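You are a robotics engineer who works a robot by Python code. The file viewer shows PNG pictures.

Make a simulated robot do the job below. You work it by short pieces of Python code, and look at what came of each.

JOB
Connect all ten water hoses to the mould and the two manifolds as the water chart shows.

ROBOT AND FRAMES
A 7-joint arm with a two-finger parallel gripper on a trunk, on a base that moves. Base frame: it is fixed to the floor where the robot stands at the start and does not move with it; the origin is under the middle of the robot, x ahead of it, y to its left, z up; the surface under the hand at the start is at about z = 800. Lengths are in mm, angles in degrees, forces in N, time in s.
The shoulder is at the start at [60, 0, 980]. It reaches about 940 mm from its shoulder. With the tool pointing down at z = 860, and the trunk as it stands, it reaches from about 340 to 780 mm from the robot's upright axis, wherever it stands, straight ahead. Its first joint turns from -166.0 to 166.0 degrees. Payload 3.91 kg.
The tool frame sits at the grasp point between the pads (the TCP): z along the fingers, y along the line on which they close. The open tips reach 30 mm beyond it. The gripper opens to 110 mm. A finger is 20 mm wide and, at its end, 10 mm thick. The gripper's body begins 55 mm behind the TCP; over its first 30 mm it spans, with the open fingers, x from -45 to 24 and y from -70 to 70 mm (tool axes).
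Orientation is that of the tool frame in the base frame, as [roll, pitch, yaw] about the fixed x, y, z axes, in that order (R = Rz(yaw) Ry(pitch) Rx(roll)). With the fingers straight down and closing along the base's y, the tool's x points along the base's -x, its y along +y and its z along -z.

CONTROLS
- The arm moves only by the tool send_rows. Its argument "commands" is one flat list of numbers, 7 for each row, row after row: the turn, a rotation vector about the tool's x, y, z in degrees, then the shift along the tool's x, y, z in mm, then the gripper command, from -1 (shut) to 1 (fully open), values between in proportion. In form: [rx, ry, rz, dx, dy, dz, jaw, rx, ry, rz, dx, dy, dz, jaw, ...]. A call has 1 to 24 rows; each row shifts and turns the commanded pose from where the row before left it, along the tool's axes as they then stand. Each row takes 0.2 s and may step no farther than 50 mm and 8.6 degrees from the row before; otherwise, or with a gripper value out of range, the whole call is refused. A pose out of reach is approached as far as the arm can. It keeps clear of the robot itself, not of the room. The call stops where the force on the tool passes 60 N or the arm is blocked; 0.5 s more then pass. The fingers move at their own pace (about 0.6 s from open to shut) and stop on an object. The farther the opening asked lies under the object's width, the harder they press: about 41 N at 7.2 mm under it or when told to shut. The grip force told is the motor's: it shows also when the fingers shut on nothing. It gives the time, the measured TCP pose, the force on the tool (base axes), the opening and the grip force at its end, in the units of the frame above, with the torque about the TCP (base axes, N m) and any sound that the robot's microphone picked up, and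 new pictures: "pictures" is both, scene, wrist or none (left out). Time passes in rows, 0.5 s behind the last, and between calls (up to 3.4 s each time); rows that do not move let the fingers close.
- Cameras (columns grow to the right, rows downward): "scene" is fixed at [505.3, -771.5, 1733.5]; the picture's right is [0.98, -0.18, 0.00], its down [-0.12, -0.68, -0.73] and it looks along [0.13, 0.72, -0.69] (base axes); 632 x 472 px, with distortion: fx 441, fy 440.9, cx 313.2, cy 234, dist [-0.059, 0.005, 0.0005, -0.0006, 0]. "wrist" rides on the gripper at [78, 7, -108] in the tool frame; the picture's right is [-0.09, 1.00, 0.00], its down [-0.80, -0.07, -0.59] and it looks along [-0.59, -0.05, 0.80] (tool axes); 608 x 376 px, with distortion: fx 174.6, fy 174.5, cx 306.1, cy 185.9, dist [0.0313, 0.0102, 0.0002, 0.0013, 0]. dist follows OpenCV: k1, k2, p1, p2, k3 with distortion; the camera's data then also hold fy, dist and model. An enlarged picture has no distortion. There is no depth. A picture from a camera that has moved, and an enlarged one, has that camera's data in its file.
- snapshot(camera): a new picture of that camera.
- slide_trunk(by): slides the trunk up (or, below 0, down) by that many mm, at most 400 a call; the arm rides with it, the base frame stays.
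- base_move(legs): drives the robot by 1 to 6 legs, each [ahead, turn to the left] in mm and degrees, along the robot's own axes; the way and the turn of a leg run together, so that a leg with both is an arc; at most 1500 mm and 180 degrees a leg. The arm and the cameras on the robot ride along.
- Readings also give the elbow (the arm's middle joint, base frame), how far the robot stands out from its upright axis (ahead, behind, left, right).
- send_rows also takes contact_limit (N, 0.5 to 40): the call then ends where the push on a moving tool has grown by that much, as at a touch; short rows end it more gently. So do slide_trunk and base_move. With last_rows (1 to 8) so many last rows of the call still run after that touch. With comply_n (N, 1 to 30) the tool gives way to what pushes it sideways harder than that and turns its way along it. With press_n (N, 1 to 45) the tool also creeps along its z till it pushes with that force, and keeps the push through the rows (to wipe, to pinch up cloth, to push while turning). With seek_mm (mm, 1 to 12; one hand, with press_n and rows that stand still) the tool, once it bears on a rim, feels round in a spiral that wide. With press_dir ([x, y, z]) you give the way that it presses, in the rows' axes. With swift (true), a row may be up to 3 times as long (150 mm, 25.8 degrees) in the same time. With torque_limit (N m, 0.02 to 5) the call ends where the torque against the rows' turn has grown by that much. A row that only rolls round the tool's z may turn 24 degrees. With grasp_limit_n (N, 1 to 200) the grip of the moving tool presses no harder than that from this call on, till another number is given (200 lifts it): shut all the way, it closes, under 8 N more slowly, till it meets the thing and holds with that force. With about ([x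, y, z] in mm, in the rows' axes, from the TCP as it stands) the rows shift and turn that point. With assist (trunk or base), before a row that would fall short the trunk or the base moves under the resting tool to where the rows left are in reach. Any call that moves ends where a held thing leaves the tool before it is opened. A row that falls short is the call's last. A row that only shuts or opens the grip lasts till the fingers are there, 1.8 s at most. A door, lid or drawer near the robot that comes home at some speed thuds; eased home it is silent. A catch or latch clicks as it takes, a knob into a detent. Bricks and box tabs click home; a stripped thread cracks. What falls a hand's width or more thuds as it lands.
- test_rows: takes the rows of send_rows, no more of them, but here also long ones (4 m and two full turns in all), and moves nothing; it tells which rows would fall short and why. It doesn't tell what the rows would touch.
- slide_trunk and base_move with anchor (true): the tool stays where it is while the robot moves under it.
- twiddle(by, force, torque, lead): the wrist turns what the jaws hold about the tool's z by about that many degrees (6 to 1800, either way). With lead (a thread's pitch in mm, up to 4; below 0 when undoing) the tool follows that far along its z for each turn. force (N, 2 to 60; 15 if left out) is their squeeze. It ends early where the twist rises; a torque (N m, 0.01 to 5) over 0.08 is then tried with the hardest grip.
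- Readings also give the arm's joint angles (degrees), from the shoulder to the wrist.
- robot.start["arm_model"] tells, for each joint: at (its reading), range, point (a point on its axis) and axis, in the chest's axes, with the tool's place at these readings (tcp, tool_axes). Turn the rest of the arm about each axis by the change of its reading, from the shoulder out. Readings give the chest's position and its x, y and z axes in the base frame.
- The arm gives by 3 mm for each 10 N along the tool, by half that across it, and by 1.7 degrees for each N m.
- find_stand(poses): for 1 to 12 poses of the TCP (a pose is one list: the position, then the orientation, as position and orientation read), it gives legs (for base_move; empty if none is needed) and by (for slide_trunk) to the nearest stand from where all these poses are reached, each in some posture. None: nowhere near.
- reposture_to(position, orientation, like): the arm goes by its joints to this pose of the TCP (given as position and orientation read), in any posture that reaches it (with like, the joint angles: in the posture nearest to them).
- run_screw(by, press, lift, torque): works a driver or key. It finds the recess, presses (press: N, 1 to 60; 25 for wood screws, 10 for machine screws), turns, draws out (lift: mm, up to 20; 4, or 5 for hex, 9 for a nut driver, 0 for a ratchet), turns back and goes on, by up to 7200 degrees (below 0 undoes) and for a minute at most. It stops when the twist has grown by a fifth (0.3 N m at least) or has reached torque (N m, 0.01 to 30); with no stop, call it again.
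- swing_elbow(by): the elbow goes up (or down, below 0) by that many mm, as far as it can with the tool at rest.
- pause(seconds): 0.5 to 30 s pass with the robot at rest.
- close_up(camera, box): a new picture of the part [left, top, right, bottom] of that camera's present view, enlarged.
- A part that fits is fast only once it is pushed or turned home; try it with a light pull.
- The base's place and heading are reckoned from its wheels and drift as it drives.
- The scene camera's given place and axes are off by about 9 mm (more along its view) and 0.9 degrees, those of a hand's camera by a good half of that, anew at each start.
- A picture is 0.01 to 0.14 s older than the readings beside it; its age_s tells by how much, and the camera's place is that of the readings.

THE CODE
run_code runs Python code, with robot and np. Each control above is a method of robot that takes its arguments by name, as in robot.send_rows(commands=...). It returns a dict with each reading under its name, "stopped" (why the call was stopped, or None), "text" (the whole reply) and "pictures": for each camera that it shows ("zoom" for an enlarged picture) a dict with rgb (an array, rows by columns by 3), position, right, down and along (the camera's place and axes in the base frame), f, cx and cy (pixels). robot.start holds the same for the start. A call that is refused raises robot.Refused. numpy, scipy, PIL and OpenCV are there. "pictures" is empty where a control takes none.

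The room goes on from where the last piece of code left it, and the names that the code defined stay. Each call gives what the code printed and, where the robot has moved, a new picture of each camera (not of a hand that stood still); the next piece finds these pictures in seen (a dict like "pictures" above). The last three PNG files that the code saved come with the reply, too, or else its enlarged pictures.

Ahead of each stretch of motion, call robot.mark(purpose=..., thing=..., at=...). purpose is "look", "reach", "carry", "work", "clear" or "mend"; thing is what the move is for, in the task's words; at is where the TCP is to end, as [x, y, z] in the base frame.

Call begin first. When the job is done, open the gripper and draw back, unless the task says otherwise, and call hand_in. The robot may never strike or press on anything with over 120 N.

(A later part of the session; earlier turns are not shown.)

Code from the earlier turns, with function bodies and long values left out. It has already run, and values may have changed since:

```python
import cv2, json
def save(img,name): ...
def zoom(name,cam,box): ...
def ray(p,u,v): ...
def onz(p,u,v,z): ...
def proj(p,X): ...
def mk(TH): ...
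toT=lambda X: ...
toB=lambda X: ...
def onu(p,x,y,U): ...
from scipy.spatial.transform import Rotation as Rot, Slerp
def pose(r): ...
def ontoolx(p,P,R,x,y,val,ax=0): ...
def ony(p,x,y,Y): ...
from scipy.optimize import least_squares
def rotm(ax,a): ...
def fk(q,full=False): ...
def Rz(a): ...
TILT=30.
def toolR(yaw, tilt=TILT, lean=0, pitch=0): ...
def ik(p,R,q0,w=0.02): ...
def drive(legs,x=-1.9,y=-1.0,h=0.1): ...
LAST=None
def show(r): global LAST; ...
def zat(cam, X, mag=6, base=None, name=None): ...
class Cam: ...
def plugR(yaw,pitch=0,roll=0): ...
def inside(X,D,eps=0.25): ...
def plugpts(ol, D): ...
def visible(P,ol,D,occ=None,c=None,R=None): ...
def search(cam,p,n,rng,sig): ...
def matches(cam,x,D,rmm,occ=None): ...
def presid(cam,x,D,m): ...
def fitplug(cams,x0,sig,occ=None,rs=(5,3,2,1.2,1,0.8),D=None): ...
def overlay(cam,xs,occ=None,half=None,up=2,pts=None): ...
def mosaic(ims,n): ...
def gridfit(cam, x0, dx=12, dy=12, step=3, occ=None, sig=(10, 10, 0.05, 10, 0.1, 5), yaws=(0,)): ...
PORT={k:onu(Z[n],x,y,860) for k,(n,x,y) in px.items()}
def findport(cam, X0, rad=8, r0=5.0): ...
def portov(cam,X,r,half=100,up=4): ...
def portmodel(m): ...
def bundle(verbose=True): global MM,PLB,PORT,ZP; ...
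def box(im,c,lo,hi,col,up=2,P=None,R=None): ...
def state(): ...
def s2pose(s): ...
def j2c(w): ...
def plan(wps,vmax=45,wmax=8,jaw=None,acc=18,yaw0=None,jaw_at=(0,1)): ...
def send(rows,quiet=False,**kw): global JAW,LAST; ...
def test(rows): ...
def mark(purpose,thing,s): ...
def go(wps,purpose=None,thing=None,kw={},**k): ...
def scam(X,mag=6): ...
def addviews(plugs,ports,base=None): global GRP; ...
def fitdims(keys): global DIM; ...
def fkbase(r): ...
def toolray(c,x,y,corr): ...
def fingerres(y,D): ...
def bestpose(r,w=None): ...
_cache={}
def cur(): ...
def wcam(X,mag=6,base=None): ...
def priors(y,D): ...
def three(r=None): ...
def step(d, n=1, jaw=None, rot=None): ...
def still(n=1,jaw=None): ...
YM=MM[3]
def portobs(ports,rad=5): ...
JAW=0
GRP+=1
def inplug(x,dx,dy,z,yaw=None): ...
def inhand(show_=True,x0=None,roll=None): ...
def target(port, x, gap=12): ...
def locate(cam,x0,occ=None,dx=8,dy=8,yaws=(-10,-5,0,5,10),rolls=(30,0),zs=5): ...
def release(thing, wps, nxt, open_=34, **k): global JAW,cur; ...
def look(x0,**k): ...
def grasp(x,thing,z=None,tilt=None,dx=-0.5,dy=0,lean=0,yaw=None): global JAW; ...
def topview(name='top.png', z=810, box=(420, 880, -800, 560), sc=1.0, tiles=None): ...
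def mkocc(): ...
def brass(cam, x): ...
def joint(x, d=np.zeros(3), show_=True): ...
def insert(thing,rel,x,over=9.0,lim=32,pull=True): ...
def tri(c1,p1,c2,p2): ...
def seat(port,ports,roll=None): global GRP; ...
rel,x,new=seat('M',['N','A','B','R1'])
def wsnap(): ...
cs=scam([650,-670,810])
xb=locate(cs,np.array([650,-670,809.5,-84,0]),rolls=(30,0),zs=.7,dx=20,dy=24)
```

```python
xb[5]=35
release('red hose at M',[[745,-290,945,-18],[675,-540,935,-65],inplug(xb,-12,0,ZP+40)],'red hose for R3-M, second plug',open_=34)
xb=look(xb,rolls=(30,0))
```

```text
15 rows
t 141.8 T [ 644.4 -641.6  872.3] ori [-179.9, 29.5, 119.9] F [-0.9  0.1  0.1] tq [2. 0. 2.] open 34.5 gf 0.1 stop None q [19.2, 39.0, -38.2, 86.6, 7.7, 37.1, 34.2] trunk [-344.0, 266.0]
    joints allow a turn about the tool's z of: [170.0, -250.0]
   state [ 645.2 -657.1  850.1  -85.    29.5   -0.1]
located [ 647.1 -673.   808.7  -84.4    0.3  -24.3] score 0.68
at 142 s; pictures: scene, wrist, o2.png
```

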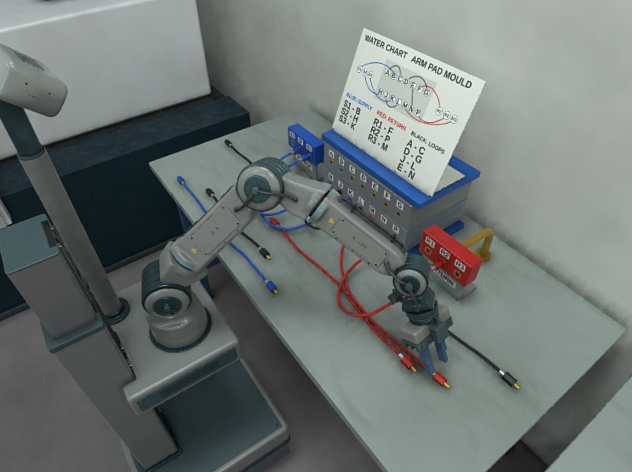

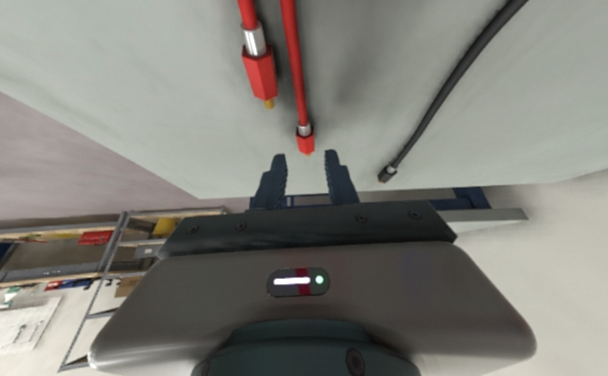

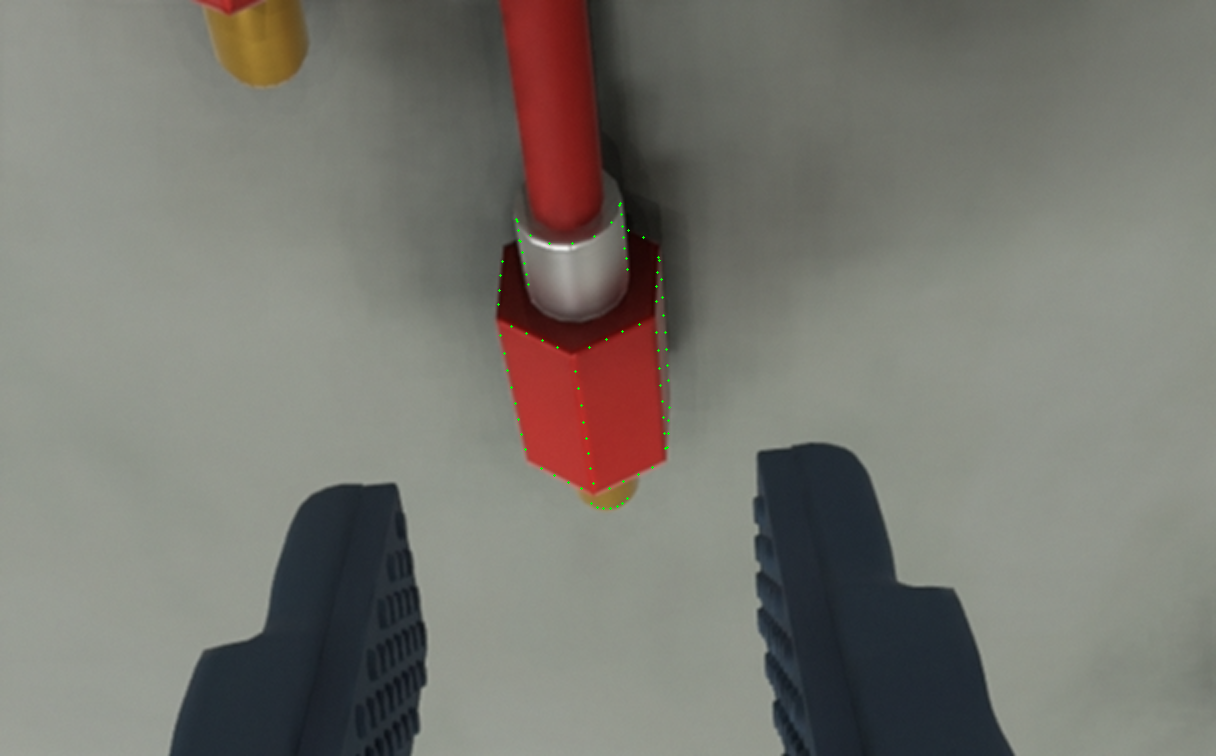

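```python
x=grasp(xb,'red hose for R3-M, second plug',z=ZP+.6)
if 16<LAST['opening']<21:
    x=joint(x); xg=cur()[1].T@(x[:3]-cur()[0]); t=target('R3',x); print(np.array(t))
    wps=[[652,-665,845,-80],[712,-595,890,-42],[765,t[1]-6,t[2]+2,t[3]-7,t[4]],t]
    r=go(wps,'carry','red hose to port R3',vmax=34,acc=12)
    rel,x,new=seat('R3',['R1','N','G','F'])
    topview()
```

```text
t 143.8 T [ 648.3 -660.   830.2] ori [180.0, 30.2, 120.4] F [0.3 0.2 0.4] tq [ 3. -0. -2.] open 18.9 gf 40.7 stop None q [22.0, 43.5, -36.0, 85.6, 9.2, 32.7, 33.3] trunk [-344.0, 266.0]
    mean force: [0.35, -0.02, 0.42] | joints allow a turn about the tool's z of: [170.0, -250.0]
   state [ 650.3 -675.8  809.1  -84.5   30.3   -0.1]
plug [ 649.5 -670.7  810.3  -84.3   -0.7   39.5] score 0.68 0.5 70 in tool [ 1.6 -0.3 23.4]
joint [ 650.  -671.4  810.3  -82.9    0.5   41.1] 0.66 in tool [ 1.   0.1 23.8]
[ 805.6 -522.   899.    -0.2   29.8    0. ]
14 rows
t 147.2 T [ 790.4 -520.6  919. ] ori [-179.9, 29.7, -155.2] F [-0.1 -0.9 -0.6] tq [ 1. -3. -6.] open 18.9 gf 40.8 stop None q [45.0, 35.5, 9.6, 76.0, 17.1, 46.3, -47.6] trunk [-344.0, 266.0]
    joints allow a turn about the tool's z of: [240.0, -170.0]
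   state [ 806.5 -520.4  897.6   -0.1   29.7   -0.1]
R3 [ 0.  -0.5  0.1] 4.85 0.08 ; R1 [ 0.  -0.3  0. ] 4.94 0.04 ; N [ 0.  -0.2 -0.1] 4.98 0.06 ; G [ 0.  -0.1 -0. ] 4.98 0.05 ; F [ 0.   2.8 -1.9] 5.79 0.32 BAD; 
fit [-0.29, -0.37, 0.13, -0.04, -0.02, -0.01] res [ 0.2 -0.1 -0.   0.   0.  -0.1 -0.1  0.1]
plug [ 800.3 -520.6  899.6    0.     0.1   41. ] score 0.7 0.36 70 in tool [ 2.1 -0.2 22.2]
cam shift [-0.3 -0.4  0.2] port-tip (along, left, up) [12.63, -1.35, 0.86] yaw -0.9 pitch 0.1
tip hidden from scene 0.0
cam shift [-0.3 -0.4  0.2] port-tip (along, left, up) [12.63, -1.35, 0.86] yaw -0.9 pitch 0.1
at 147 s; pictures: scene, wrist, o2.png, o1.png, top.png
```

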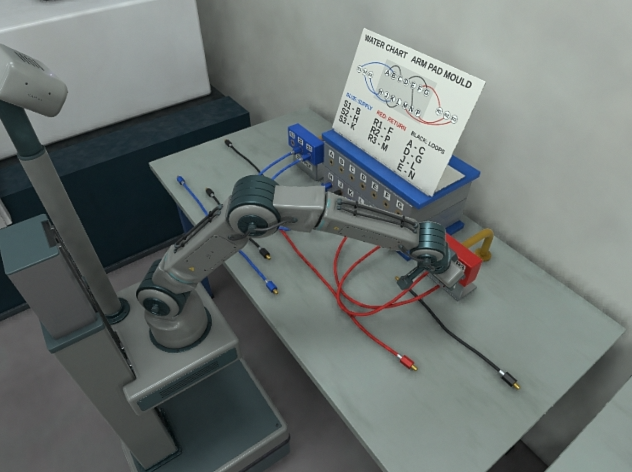

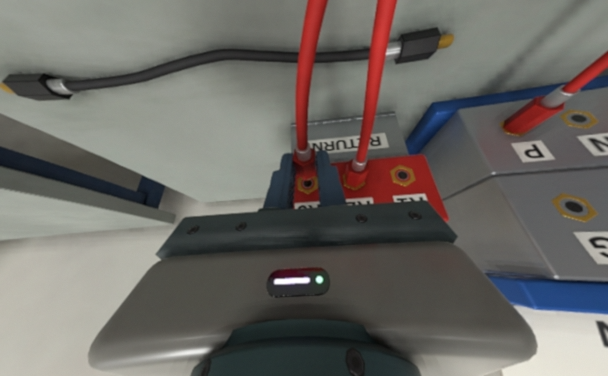

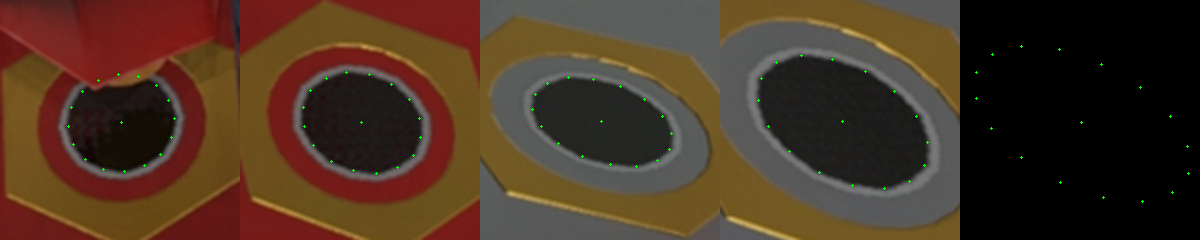

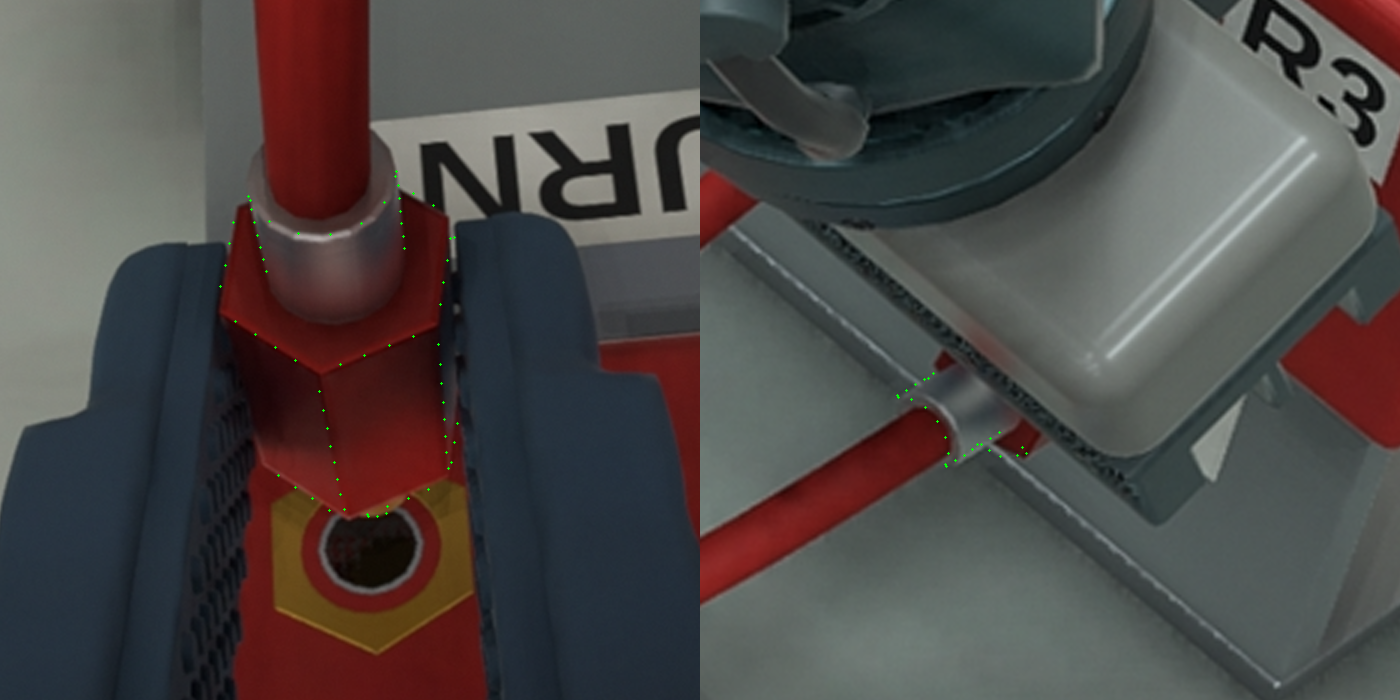

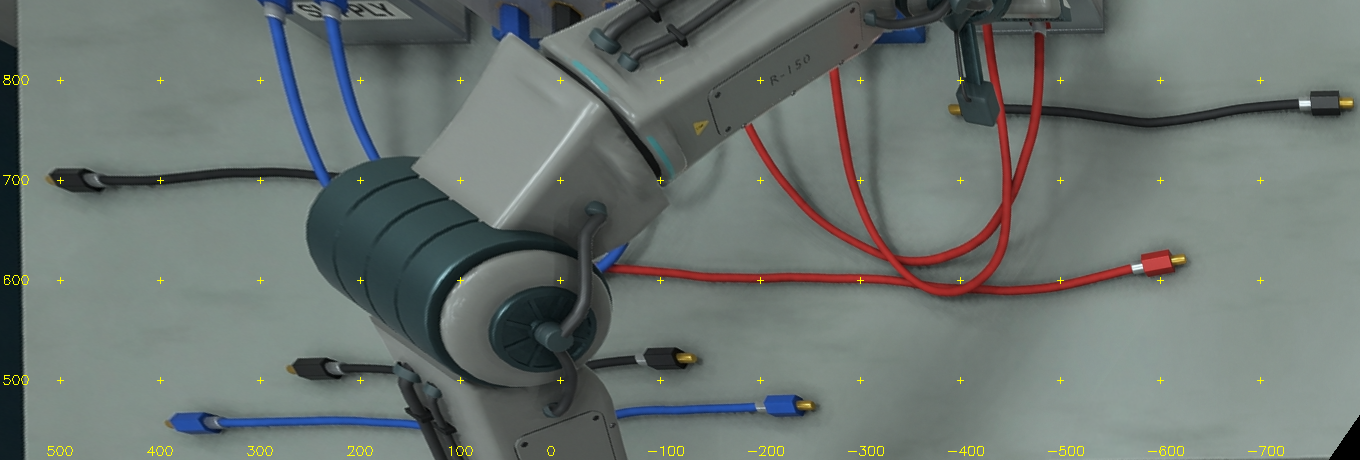

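```python
ok=insert('red hose into port R3',np.array([11.2,-1.35,1.6]),x)
```

```text
t 149.2 T [ 816.4 -520.7  921.9] ori [179.6, 28.7, -155.0] F [-20.9   5.8  -0.5] tq [13. 37. 23.] open 18.9 gf 41.3 stop None q [42.1, 39.7, 8.3, 67.9, 15.2, 50.7, -44.4] trunk [-344.0, 266.0]
    joints allow a turn about the tool's z of: [240.0, -160.0] | heard: snap
   state [ 831.2 -520.6  899.3    0.3   28.6    0.3]
advance 24.8 of 25.2 snap True
t 150.2 T [ 816.  -521.1  921. ] ori [180.0, 30.0, -154.9] F [10.   1.6 -2.9] tq [  1. -14.   4.] open 18.9 gf 41.4 stop None q [43.4, 38.4, 9.2, 70.4, 16.3, 48.2, -45.9] trunk [-344.0, 266.0]
    mean force: [8.67, 4.98, -2.62] | joints allow a turn about the tool's z of: [240.0, -160.0]
   state [ 830.9 -520.9  899.4    0.3   30.    -0. ]
pull: moved -0.3 force 10.0
at 150 s; pictures: scene, wrist
```

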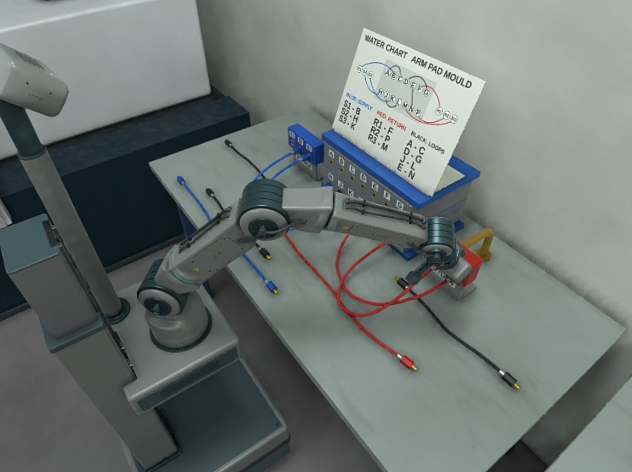

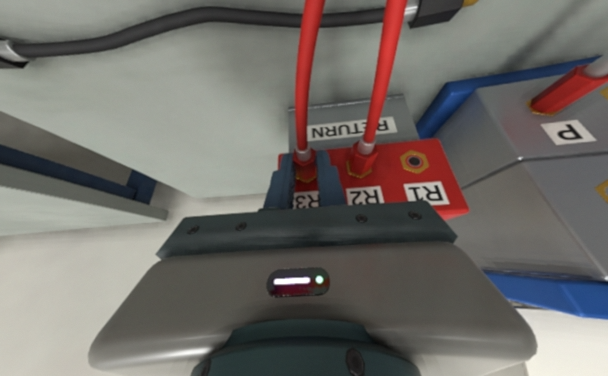

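```python
xb=np.r_[PLB['k1r'],-88.5,0,30]
release('red hose at R3',[[740,-440,970,-15],[570,-170,925,-75],inplug(xb,-8,0,ZP+42)],'black hose for E-N, first plug',open_=34)
xb=look(xb,rolls=(30,))
```

```text
16 rows
t 155.0 T [524.2 -80.8 873.9] ori [179.9, 30.0, 116.2] F [0.3 0.5 0.7] tq [ 2. -1. -1.] open 34.0 gf 0.0 stop None q [1.6, 5.2, 33.2, 131.6, -32.0, 64.5, 139.9] trunk [-344.0, 266.0]
    joints allow a turn about the tool's z of: [30.0, -350.0]
   state [524.3 -97.2 851.4 -88.6  30.1   0.1]
located [ 521.3 -106.3  808.6  -88.6   -0.1   29.3] score 0.7
at 155 s; pictures: scene, wrist, o2.png
```

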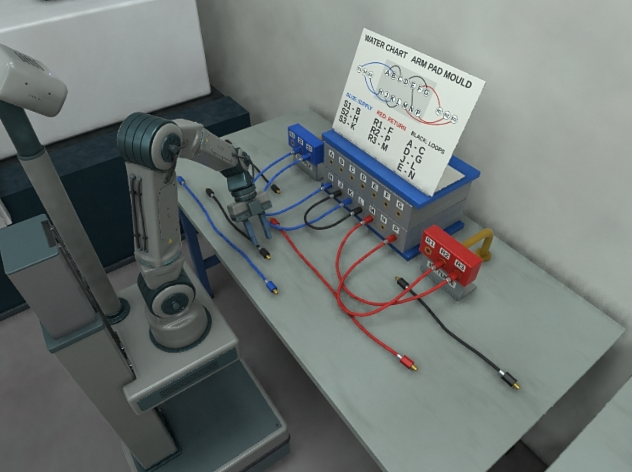

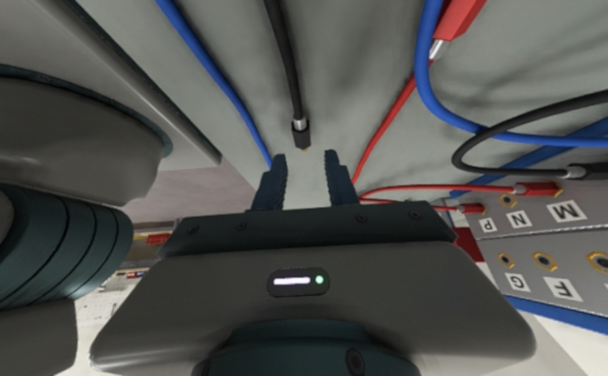

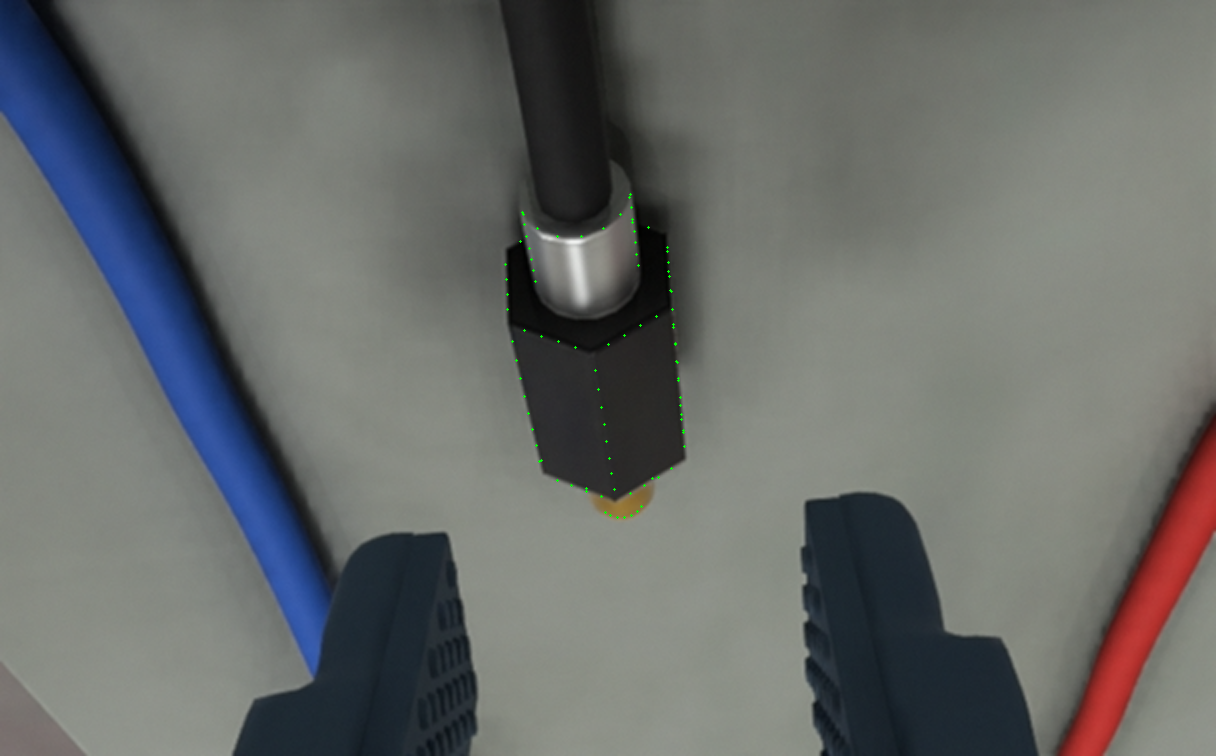

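```python
x=grasp(xb,'black hose for E-N, first plug',dx=-1.5)
if 16<LAST['opening']<21:
    x=joint(x); t=target('N',x); print(np.array(t))
    wps=[[524,-135,845,-88],[580,-285,915,-75],[690,-300,915,-35],[760,t[1]-4,t[2]+24,t[3]-4,t[4]],[785,t[1],t[2]+3,t[3],t[4]],t]
    r=go(wps,'carry','black hose to port N',vmax=36,acc=12)
    rel,x,new=seat('N',['R1','C','B','D'])
    topview()
```

```text
t 157.1 T [520.4 -88.9 834.1] ori [-179.7, 29.8, 116.3] F [-0.2 -0.5 -0.1] tq [ 2. -1.  2.] open 19.2 gf 41.3 stop None q [0.8, 9.6, 32.1, 135.2, -36.2, 59.0, 145.4] trunk [-344.0, 266.0]
    mean force: [0.22, -0.39, 0.2] | joints allow a turn about the tool's z of: [30.0, -360.0]
   state [ 520.9 -105.   812.   -88.6   29.8   -0.3]
plug [ 520.5 -103.7  809.9  -88.    -0.9   29.9] score 0.69 0.54 77 in tool [ 0.  -0.4 28.2]
joint [ 520.5 -105.2  809.1  -87.6   -0.3   30.3] 0.45 in tool [-0.9 -0.3 29.6]
[ 796.6 -251.6  858.3    0.3   30.1    0. ]
19 rows
t 159.0 T [ 548.8 -224.6  918.9] ori [179.7, 29.7, 122.5] F [-0.5  0.8 -0.3] tq [ 5. -1. -3.] open 0.0 gf 32.2 stop stopped in row 8: the held thing left the tool; the commanded pose is now the measured one q [14.2, -5.1, 18.2, 132.7, -35.0, 55.4, 107.5] trunk [-345.0, 265.0]
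    joints allow a turn about the tool's z of: [60.0, -280.0] | stopped in row 8: the held thing left the tool; the commanded pose is now the measured one
   state [ 550.5 -239.2  896.5  -82.3   29.7    0.2]
N [ 0.  -1.7 -0.7] 4.91 0.05 ; R1 [ 0.  -2.5 -1. ] 4.72 0.04 ; C [  0.   20.5 -14.8] 31.32 14.56 BAD; Traceback (most recent call last):
  File "code73", line 7, in <module>
    rel,x,new=seat('N',['R1','C','B','D'])
              ~~~~^^^^^^^^^^^^^^^^^^^^^^^^
  File "code67", line 5, in seat
    new,ims=portobs([port]+ports); save(mosaic(ims,5),'o2.png'); o0=new[0][0].o if new else np.zeros(3)
            ~~~~~~~^^^^^^^^^^^^^^
  File "code29", line 9, in portobs
    ims.append(portov(c,Xf,r,120,2))
               ~~~~~~^^^^^^^^^^^^^^
  File "code15", line 24, in portov
    im=np.pad(cam.rgb,((400,400),(400,400),(0,0)))[y0+400:y0+400+2*h,x0+400:x0+400+2*h]; im=cv2.resize(im,None,fx=up,fy=up,interpolation=cv2.INTER_CUBIC)
                                                                                            ~~~~~~~~~~^^^^^^^^^^^^^^^^^^^^^^^^^^^^^^^^^^^^^^^^^^^^^^^^^^^
cv2.error: OpenCV(4.12.0) /io/opencv/modules/imgproc/src/resize.cpp:4208: error: (-215:Assertion failed) !ssize.empty() in function 'resize'
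at 159 s; pictures: scene, wrist, o1.png
```

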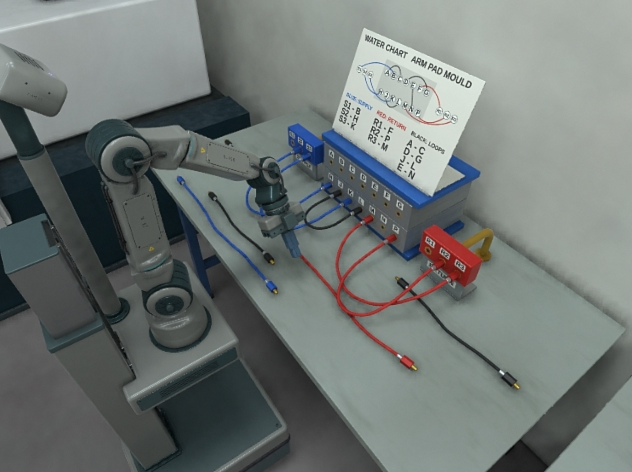

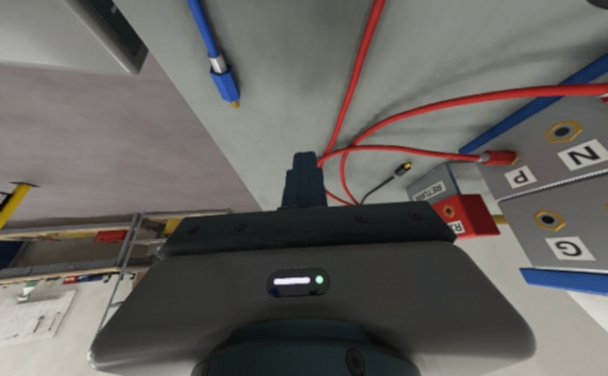

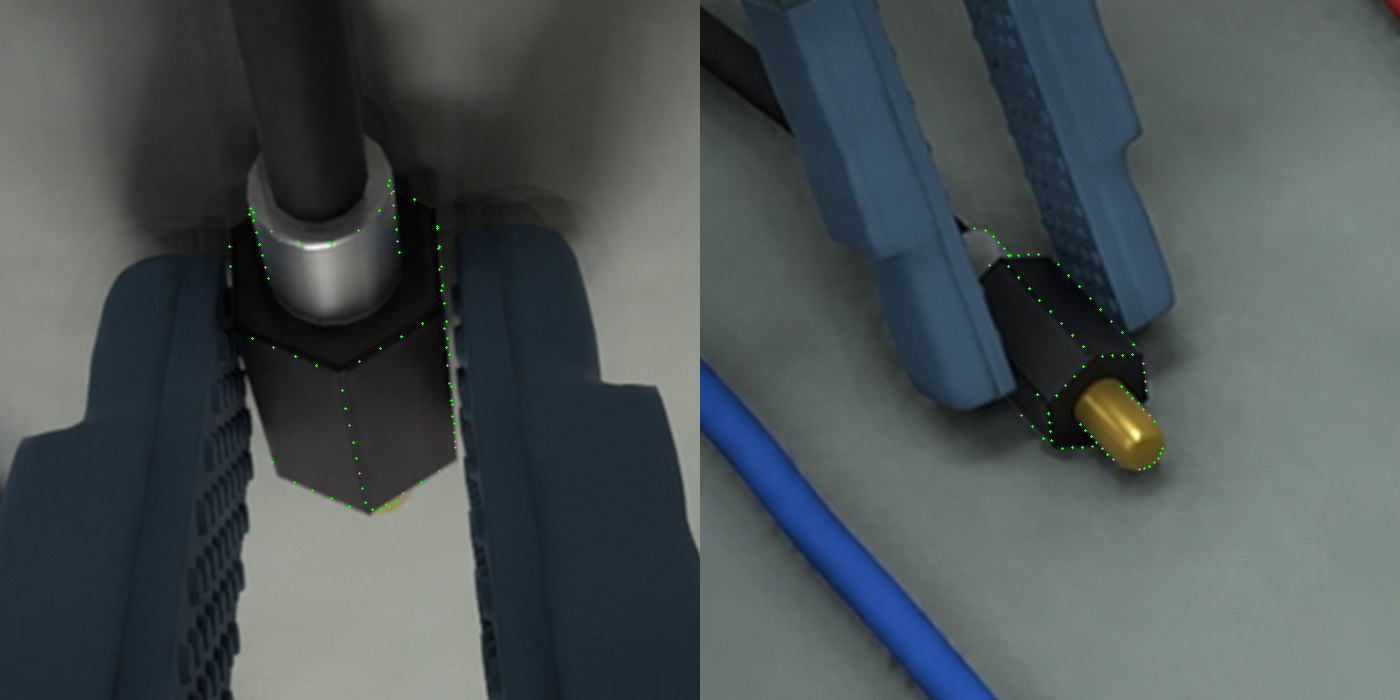

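```python
print(LAST['text'])
def portov(cam,X,r,half=100,up=4):
    a=np.linspace(0,2*np.pi,16,endpoint=False); C=np.stack([0*a,np.cos(a),np.sin(a)],1)
    c=np.clip(cam.p(X)[0],0,[cam.rgb.shape[1],cam.rgb.shape[0]]); h=half//up; x0,y0=int(c[0])-h,int(c[1])-h
    im=np.pad(cam.rgb,((400,400),(400,400),(0,0)))[y0+400:y0+400+2*h,x0+400:x0+400+2*h]; im=cv2.resize(im,None,fx=up,fy=up,interpolation=cv2.INTER_CUBIC)
    for q in cam.p(np.vstack([X+C*r,X])): cv2.circle(im,tuple(int(round(k)) for k in np.clip((q-[x0,y0]+.5)*up-.5,-999,999)),1,(0,255,0),-1)
    return im
cs=scam([525,-135,810]); xb=locate(cs,np.array([525,-135,809.3,-88,0]),rolls=(30,0),zs=.5,dx=20,dy=24); save(overlay(cs,[xb],half=450,up=2),'o1.png')
topview()
```

```text
t: 159.0
position: [592.4, 26.3, 918.9]
orientation: [179.7, 29.7, 122.5]
contact_force: [-0.8, 0.5, -0.3]
ft_torque: [0.05, 0.01, -0.03]
opening: 0.0
gripper_force: 32.2
joint angles: [14.2, -5.1, 18.2, 132.7, -35.0, 55.4, 107.5]
elbow: [272.8, -25.4, 1281.6]
joints allow a turn about the tool's z of: [60.0, -280.0]
trunk travel left (down, up): [-345.0, 265.0]
robot x, y, heading: [217.0, -64.1, 24.8]
stands out: [433.0, 256.0, 258.0, 258.0]
chest position: [216.7, -64.9, 898.9]
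chest axes: [[0.907, 0.4211, 0.0], [-0.4211, 0.907, 0.0008], [0.0003, -0.0007, 1.0]]
stopped in row 8: the held thing left the tool; the commanded pose is now the measured one
located [ 521.8 -128.5  809.3  -89.5    0.9   33.3] score 0.88
at 159 s; pictures: o1.png, top.png
```

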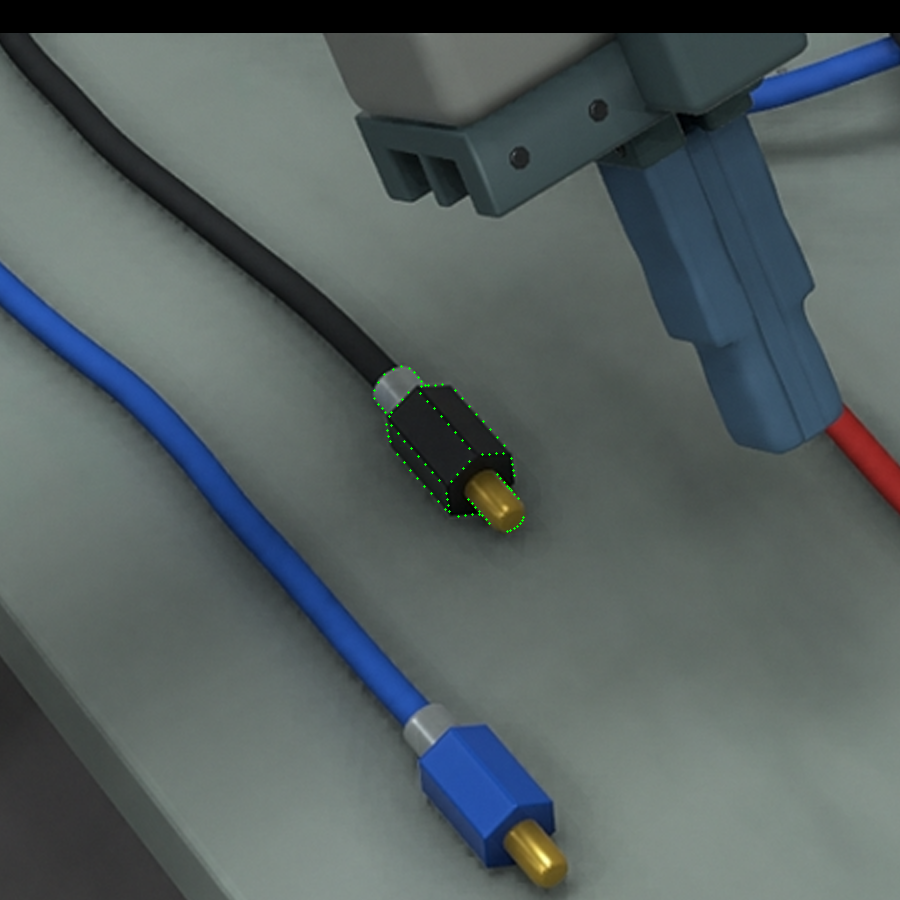

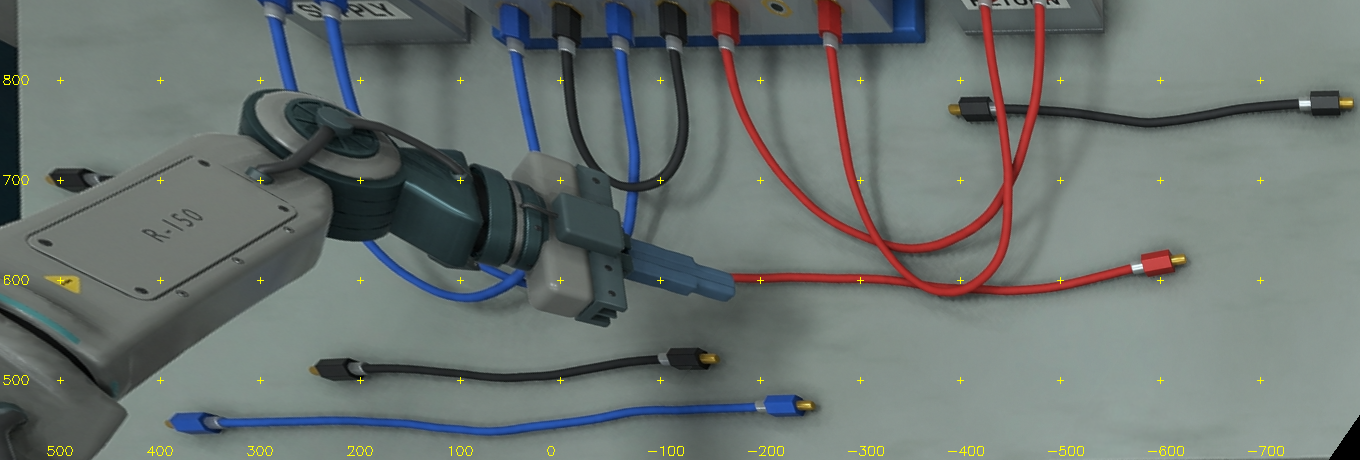

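```python
def grasp(x,thing,z=None,tilt=None,dx=-1.0,dy=0,lean=0,yaw=None,purpose='reach'):
    global JAW
    z=ZP-3.0 if z is None else z; tilt=TILT if tilt is None else tilt
    t=[*inplug(x,dx,dy,z,yaw),tilt,lean]; m=[*inplug(x,dx,dy,ZP+9,yaw),tilt,lean]
    rows,S_=plan([m,t],vmax=5,acc=5); mark(purpose,thing,[*t[:2],ZP,*t[3:]])
    R=s2pose(np.array(t))[1]; up=[[0,0,0,*(R.T@[0,0,.5]),j2c(JAW)]]
    r=send(np.vstack([rows,up,still(1,0),still(1,0)]),contact_limit=3,last_rows=3)
    return inhand()
r=go([[530,-170,885,-87],inplug(xb,-5,0,ZP+28)],'mend','black hose for E-N, first plug',jaw=34,jaw_at=(0,.4),vmax=36,acc=14)
xb=look(xb,rolls=(30,))
x=grasp(xb,'black hose for E-N, first plug',purpose='mend')
x=joint(x)
```

```text
6 rows
t 160.6 T [ 519.3 -106.5  860.2] ori [179.9, 30.2, 115.0] F [-0.1 -0.  -0.3] tq [-5. -3. -1.] open 34.0 gf 0.0 stop None q [3.0, 4.6, 30.8, 134.8, -33.3, 61.0, 139.5] trunk [-345.0, 265.0]
    joints allow a turn about the tool's z of: [30.0, -310.0]
   state [ 519.5 -121.5  838.   -89.8   30.1    0.1]
located [ 521.3 -127.8  808.5  -89.2    0.    30.8] score 0.7
t 163.5 T [ 526.2 -113.3  830.8] ori [179.7, 30.1, 115.5] F [-0.5  0.   1.3] tq [-5. -3.  1.] open 19.3 gf 41.5 stop None q [2.4, 9.0, 29.7, 136.5, -38.0, 57.0, 144.0] trunk [-345.0, 265.0]
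    mean force: [0.38, -0.21, 0.61] | joints allow a turn about the tool's z of: [30.0, -350.0] | a touch in row 8; it went on from row 9
   state [ 524.9 -127.8  809.6  -89.2   30.1    0.1]
plug [ 524.6 -125.5  810.5  -89.6   -1.    31.4] score 0.72 0.34 78 in tool [-0.7 -0.3 25. ]
joint [ 524.6 -127.8  809.3  -89.6   -0.4   31.5] 0.37 in tool [-2.1 -0.4 27.2]
at 164 s; pictures: scene, wrist, o2.png, o1.png
```

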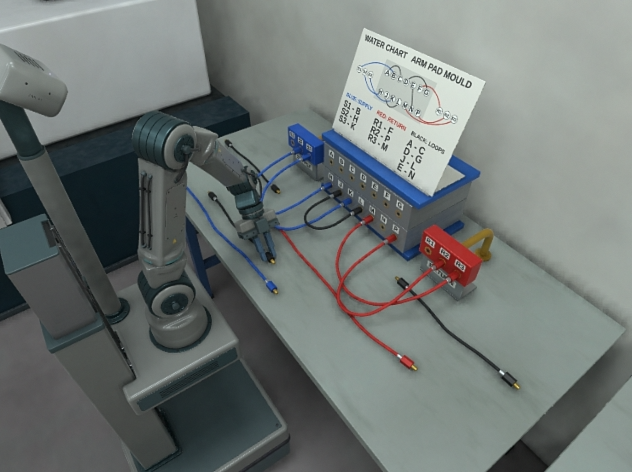

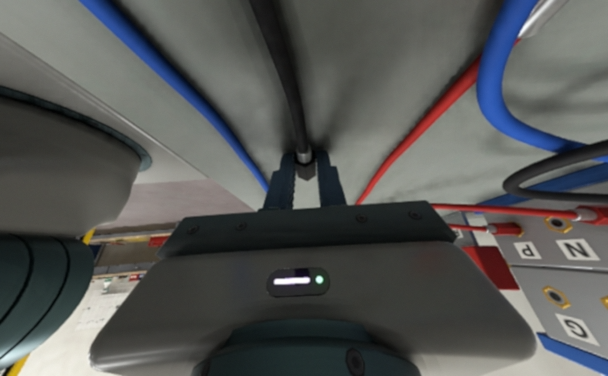

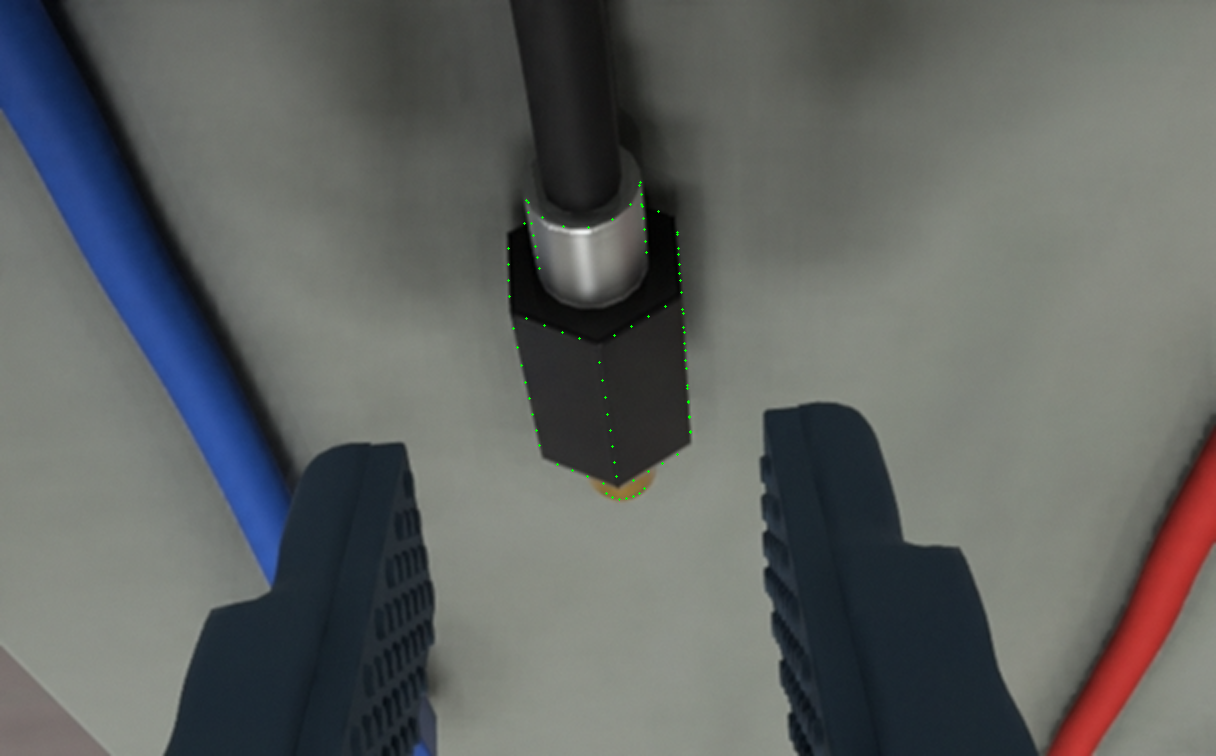

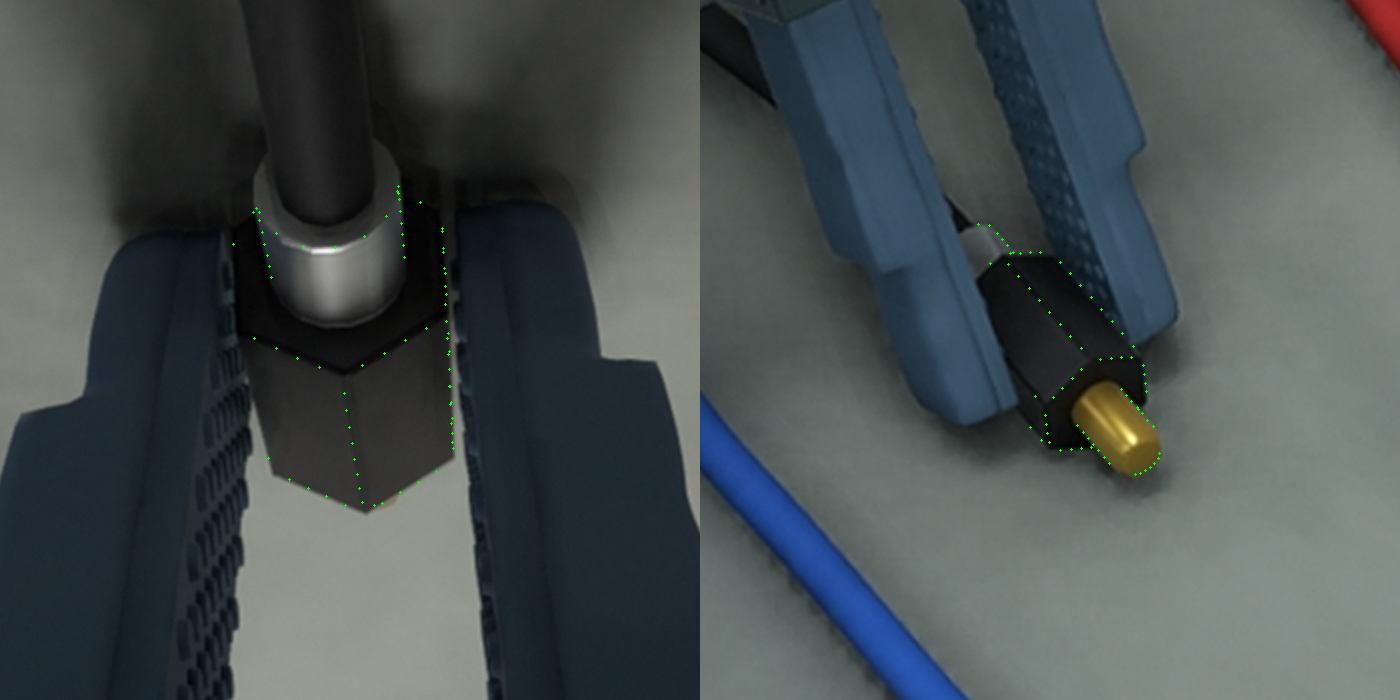

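```python
t=target('N',x); print(np.array(t))
wps=[[527,-150,842,-88],[580,-285,912,-75],[690,-300,915,-35],[760,t[1]-4,t[2]+24,t[3]-4,t[4]],[785,t[1],t[2]+3,t[3],t[4]],t]
r=go(wps,'carry','black hose to port N',vmax=34,acc=10)
if not r['stopped']:
    rel,x,new=seat('N',['R1','C','B'])
topview()
```

```text
[ 796.8 -251.6  855.6    1.2   30.5    0. ]
19 rows
t 167.9 T [ 781.8 -251.8  878.9] ori [-179.8, 30.1, -154.0] F [ 1.  -0.7  0. ] tq [ 2. -7. -3.] open 19.3 gf 41.1 stop None q [29.6, 20.7, 20.0, 109.0, -0.7, 22.0, -13.1] trunk [-345.0, 265.0]
    joints allow a turn about the tool's z of: [240.0, -210.0]
   state [ 797.  -252.   856.7    1.1   30.1   -0.2]
N [ 0.  -0.7  0.4] 4.93 0.05 ; R1 [ 0.  -1.3  0.7] 4.86 0.05 ; C [ 0.  -0.2  0.6] 4.98 0.05 ; B [ 0.  -0.   0.6] 4.97 0.05 ; 
fit [-0.6, -0.52, 0.54, -0.04, -0.04, -0.03] res [ 0.   0.2  0.1 -0.2  0.2 -0.  -0.2 -0.1]
plug [ 795.6 -252.3  857.1    0.7   -0.9   31.5] score 0.72 0.44 78 in tool [-1.2 -0.3 26. ]
cam shift [-0.5 -0.7  0.7] port-tip (along, left, up) [12.66, -0.15, -0.58] yaw -0.3 pitch -0.9
joint [ 794.9 -252.3  857.5    0.6   -0.5   31.4] 0.62 in tool [-0.8 -0.3 25.3]
cam shift [-0.5 -0.7  0.7] port-tip (along, left, up) [13.34, -0.14, -1.21] yaw -0.3 pitch -0.5
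at 168 s; pictures: scene, wrist, o2.png, o1.png, top.png
```

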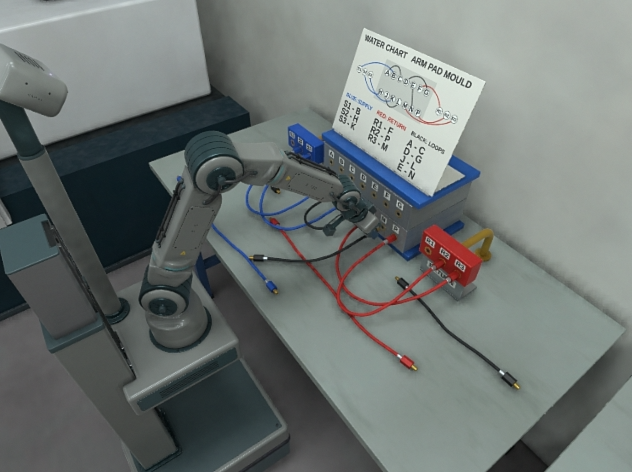

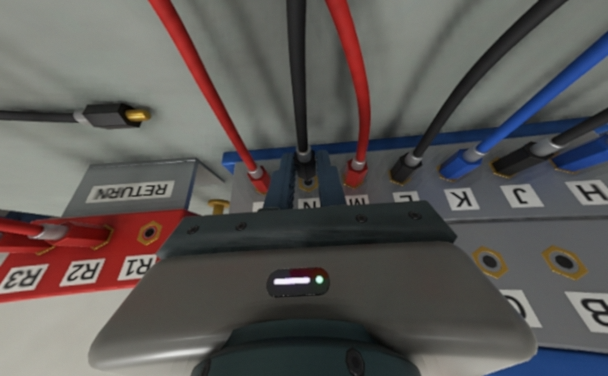

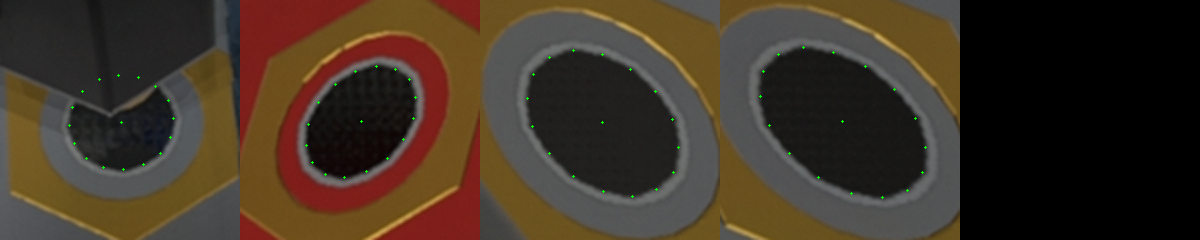

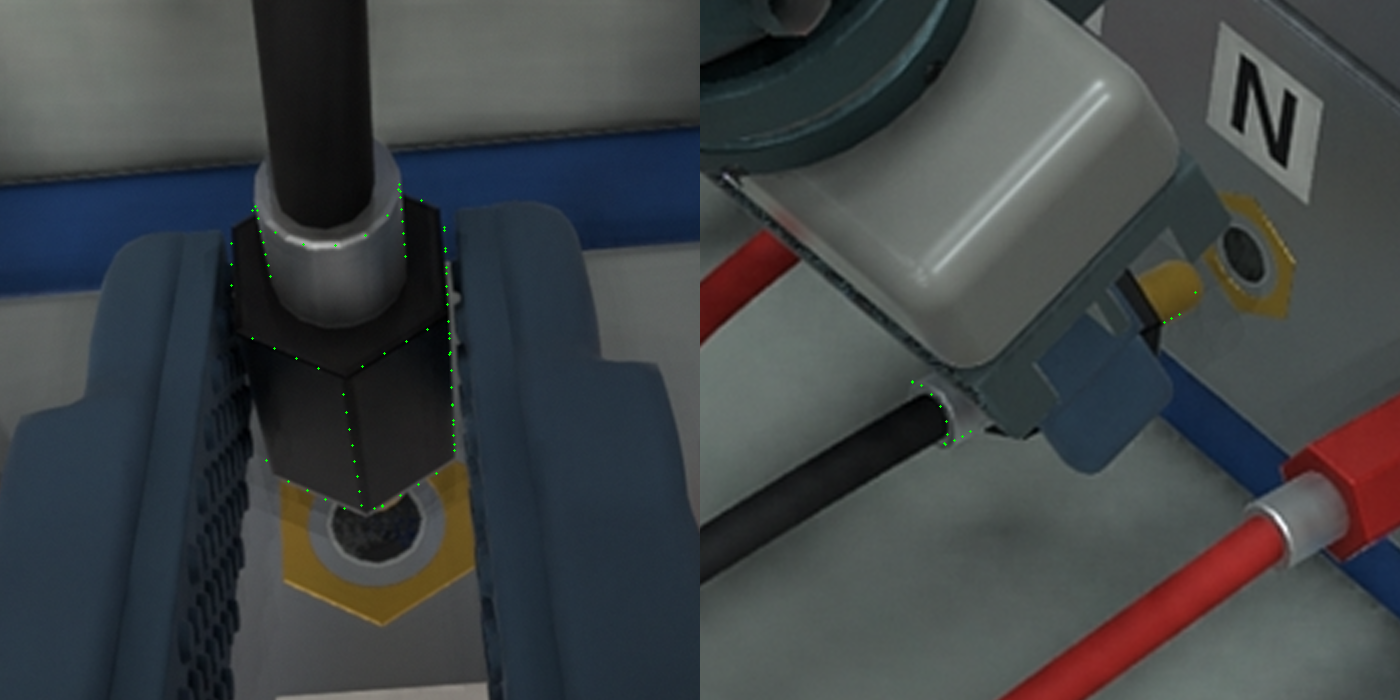

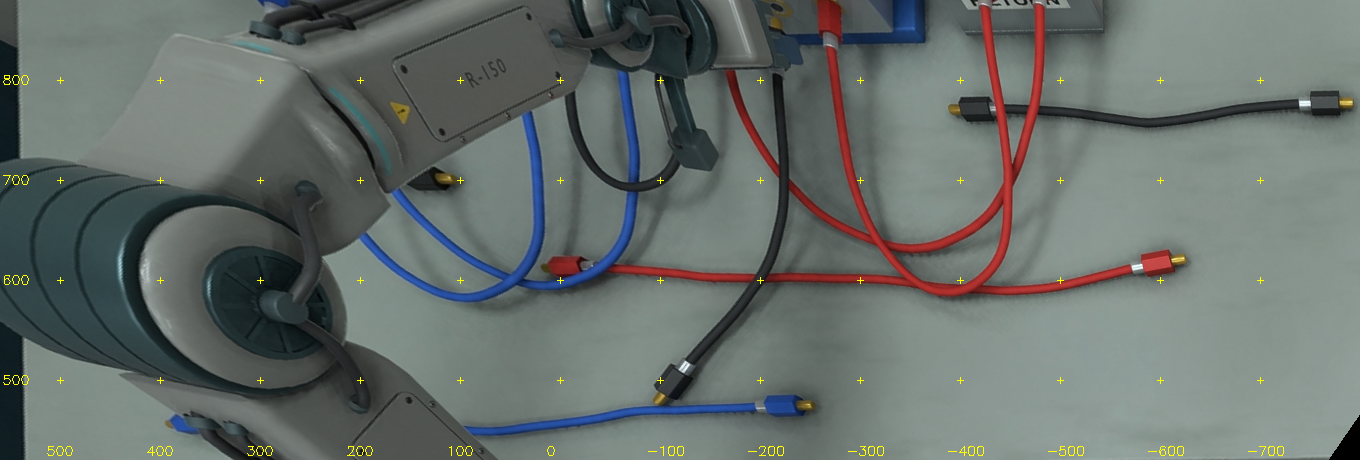

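```python
ok=insert('black hose into port N',np.array([11.8,-.15,-.1]),x)
cs=scam([510,-130,810]); xb=locate(cs,np.array([510,-130,809.5,142,-4]),rolls=(30,0,15,45),zs=.7,dx=20,dy=24); save(overlay(cs,[xb],half=400,up=2),'o1.png')
```

```text
t 169.8 T [ 809.  -253.1  878.1] ori [179.8, 29.7, -154.1] F [-19.3  -0.1   1.6] tq [ 3. 22. -5.] open 19.3 gf 40.9 stop None q [27.1, 24.6, 18.5, 103.1, -2.1, 24.6, -11.6] trunk [-345.0, 265.0]
    joints allow a turn about the tool's z of: [230.0, -210.0] | heard: snap
   state [ 824.3 -251.8  855.7    1.2   29.6    0.2]
advance 27.3 of 25.8 snap True
t 170.9 T [ 808.  -251.4  875.9] ori [180.0, 31.0, -154.1] F [11.5 -2.1 -1.4] tq [ -7. -25. -15.] open 19.3 gf 41.0 stop None q [27.8, 23.6, 19.0, 104.9, -1.6, 22.2, -12.1] trunk [-345.0, 265.0]
    mean force: [11.77, 2.27, -1.27] | joints allow a turn about the tool's z of: [230.0, -210.0]
   state [ 823.4 -251.3  854.9    1.1   31.     0. ]
pull: moved -0.9 force 11.6
located [ 508.5 -140.9  809.5  148.7   -1.5   30.6] score 0.75
at 171 s; pictures: scene, wrist, o1.png
```

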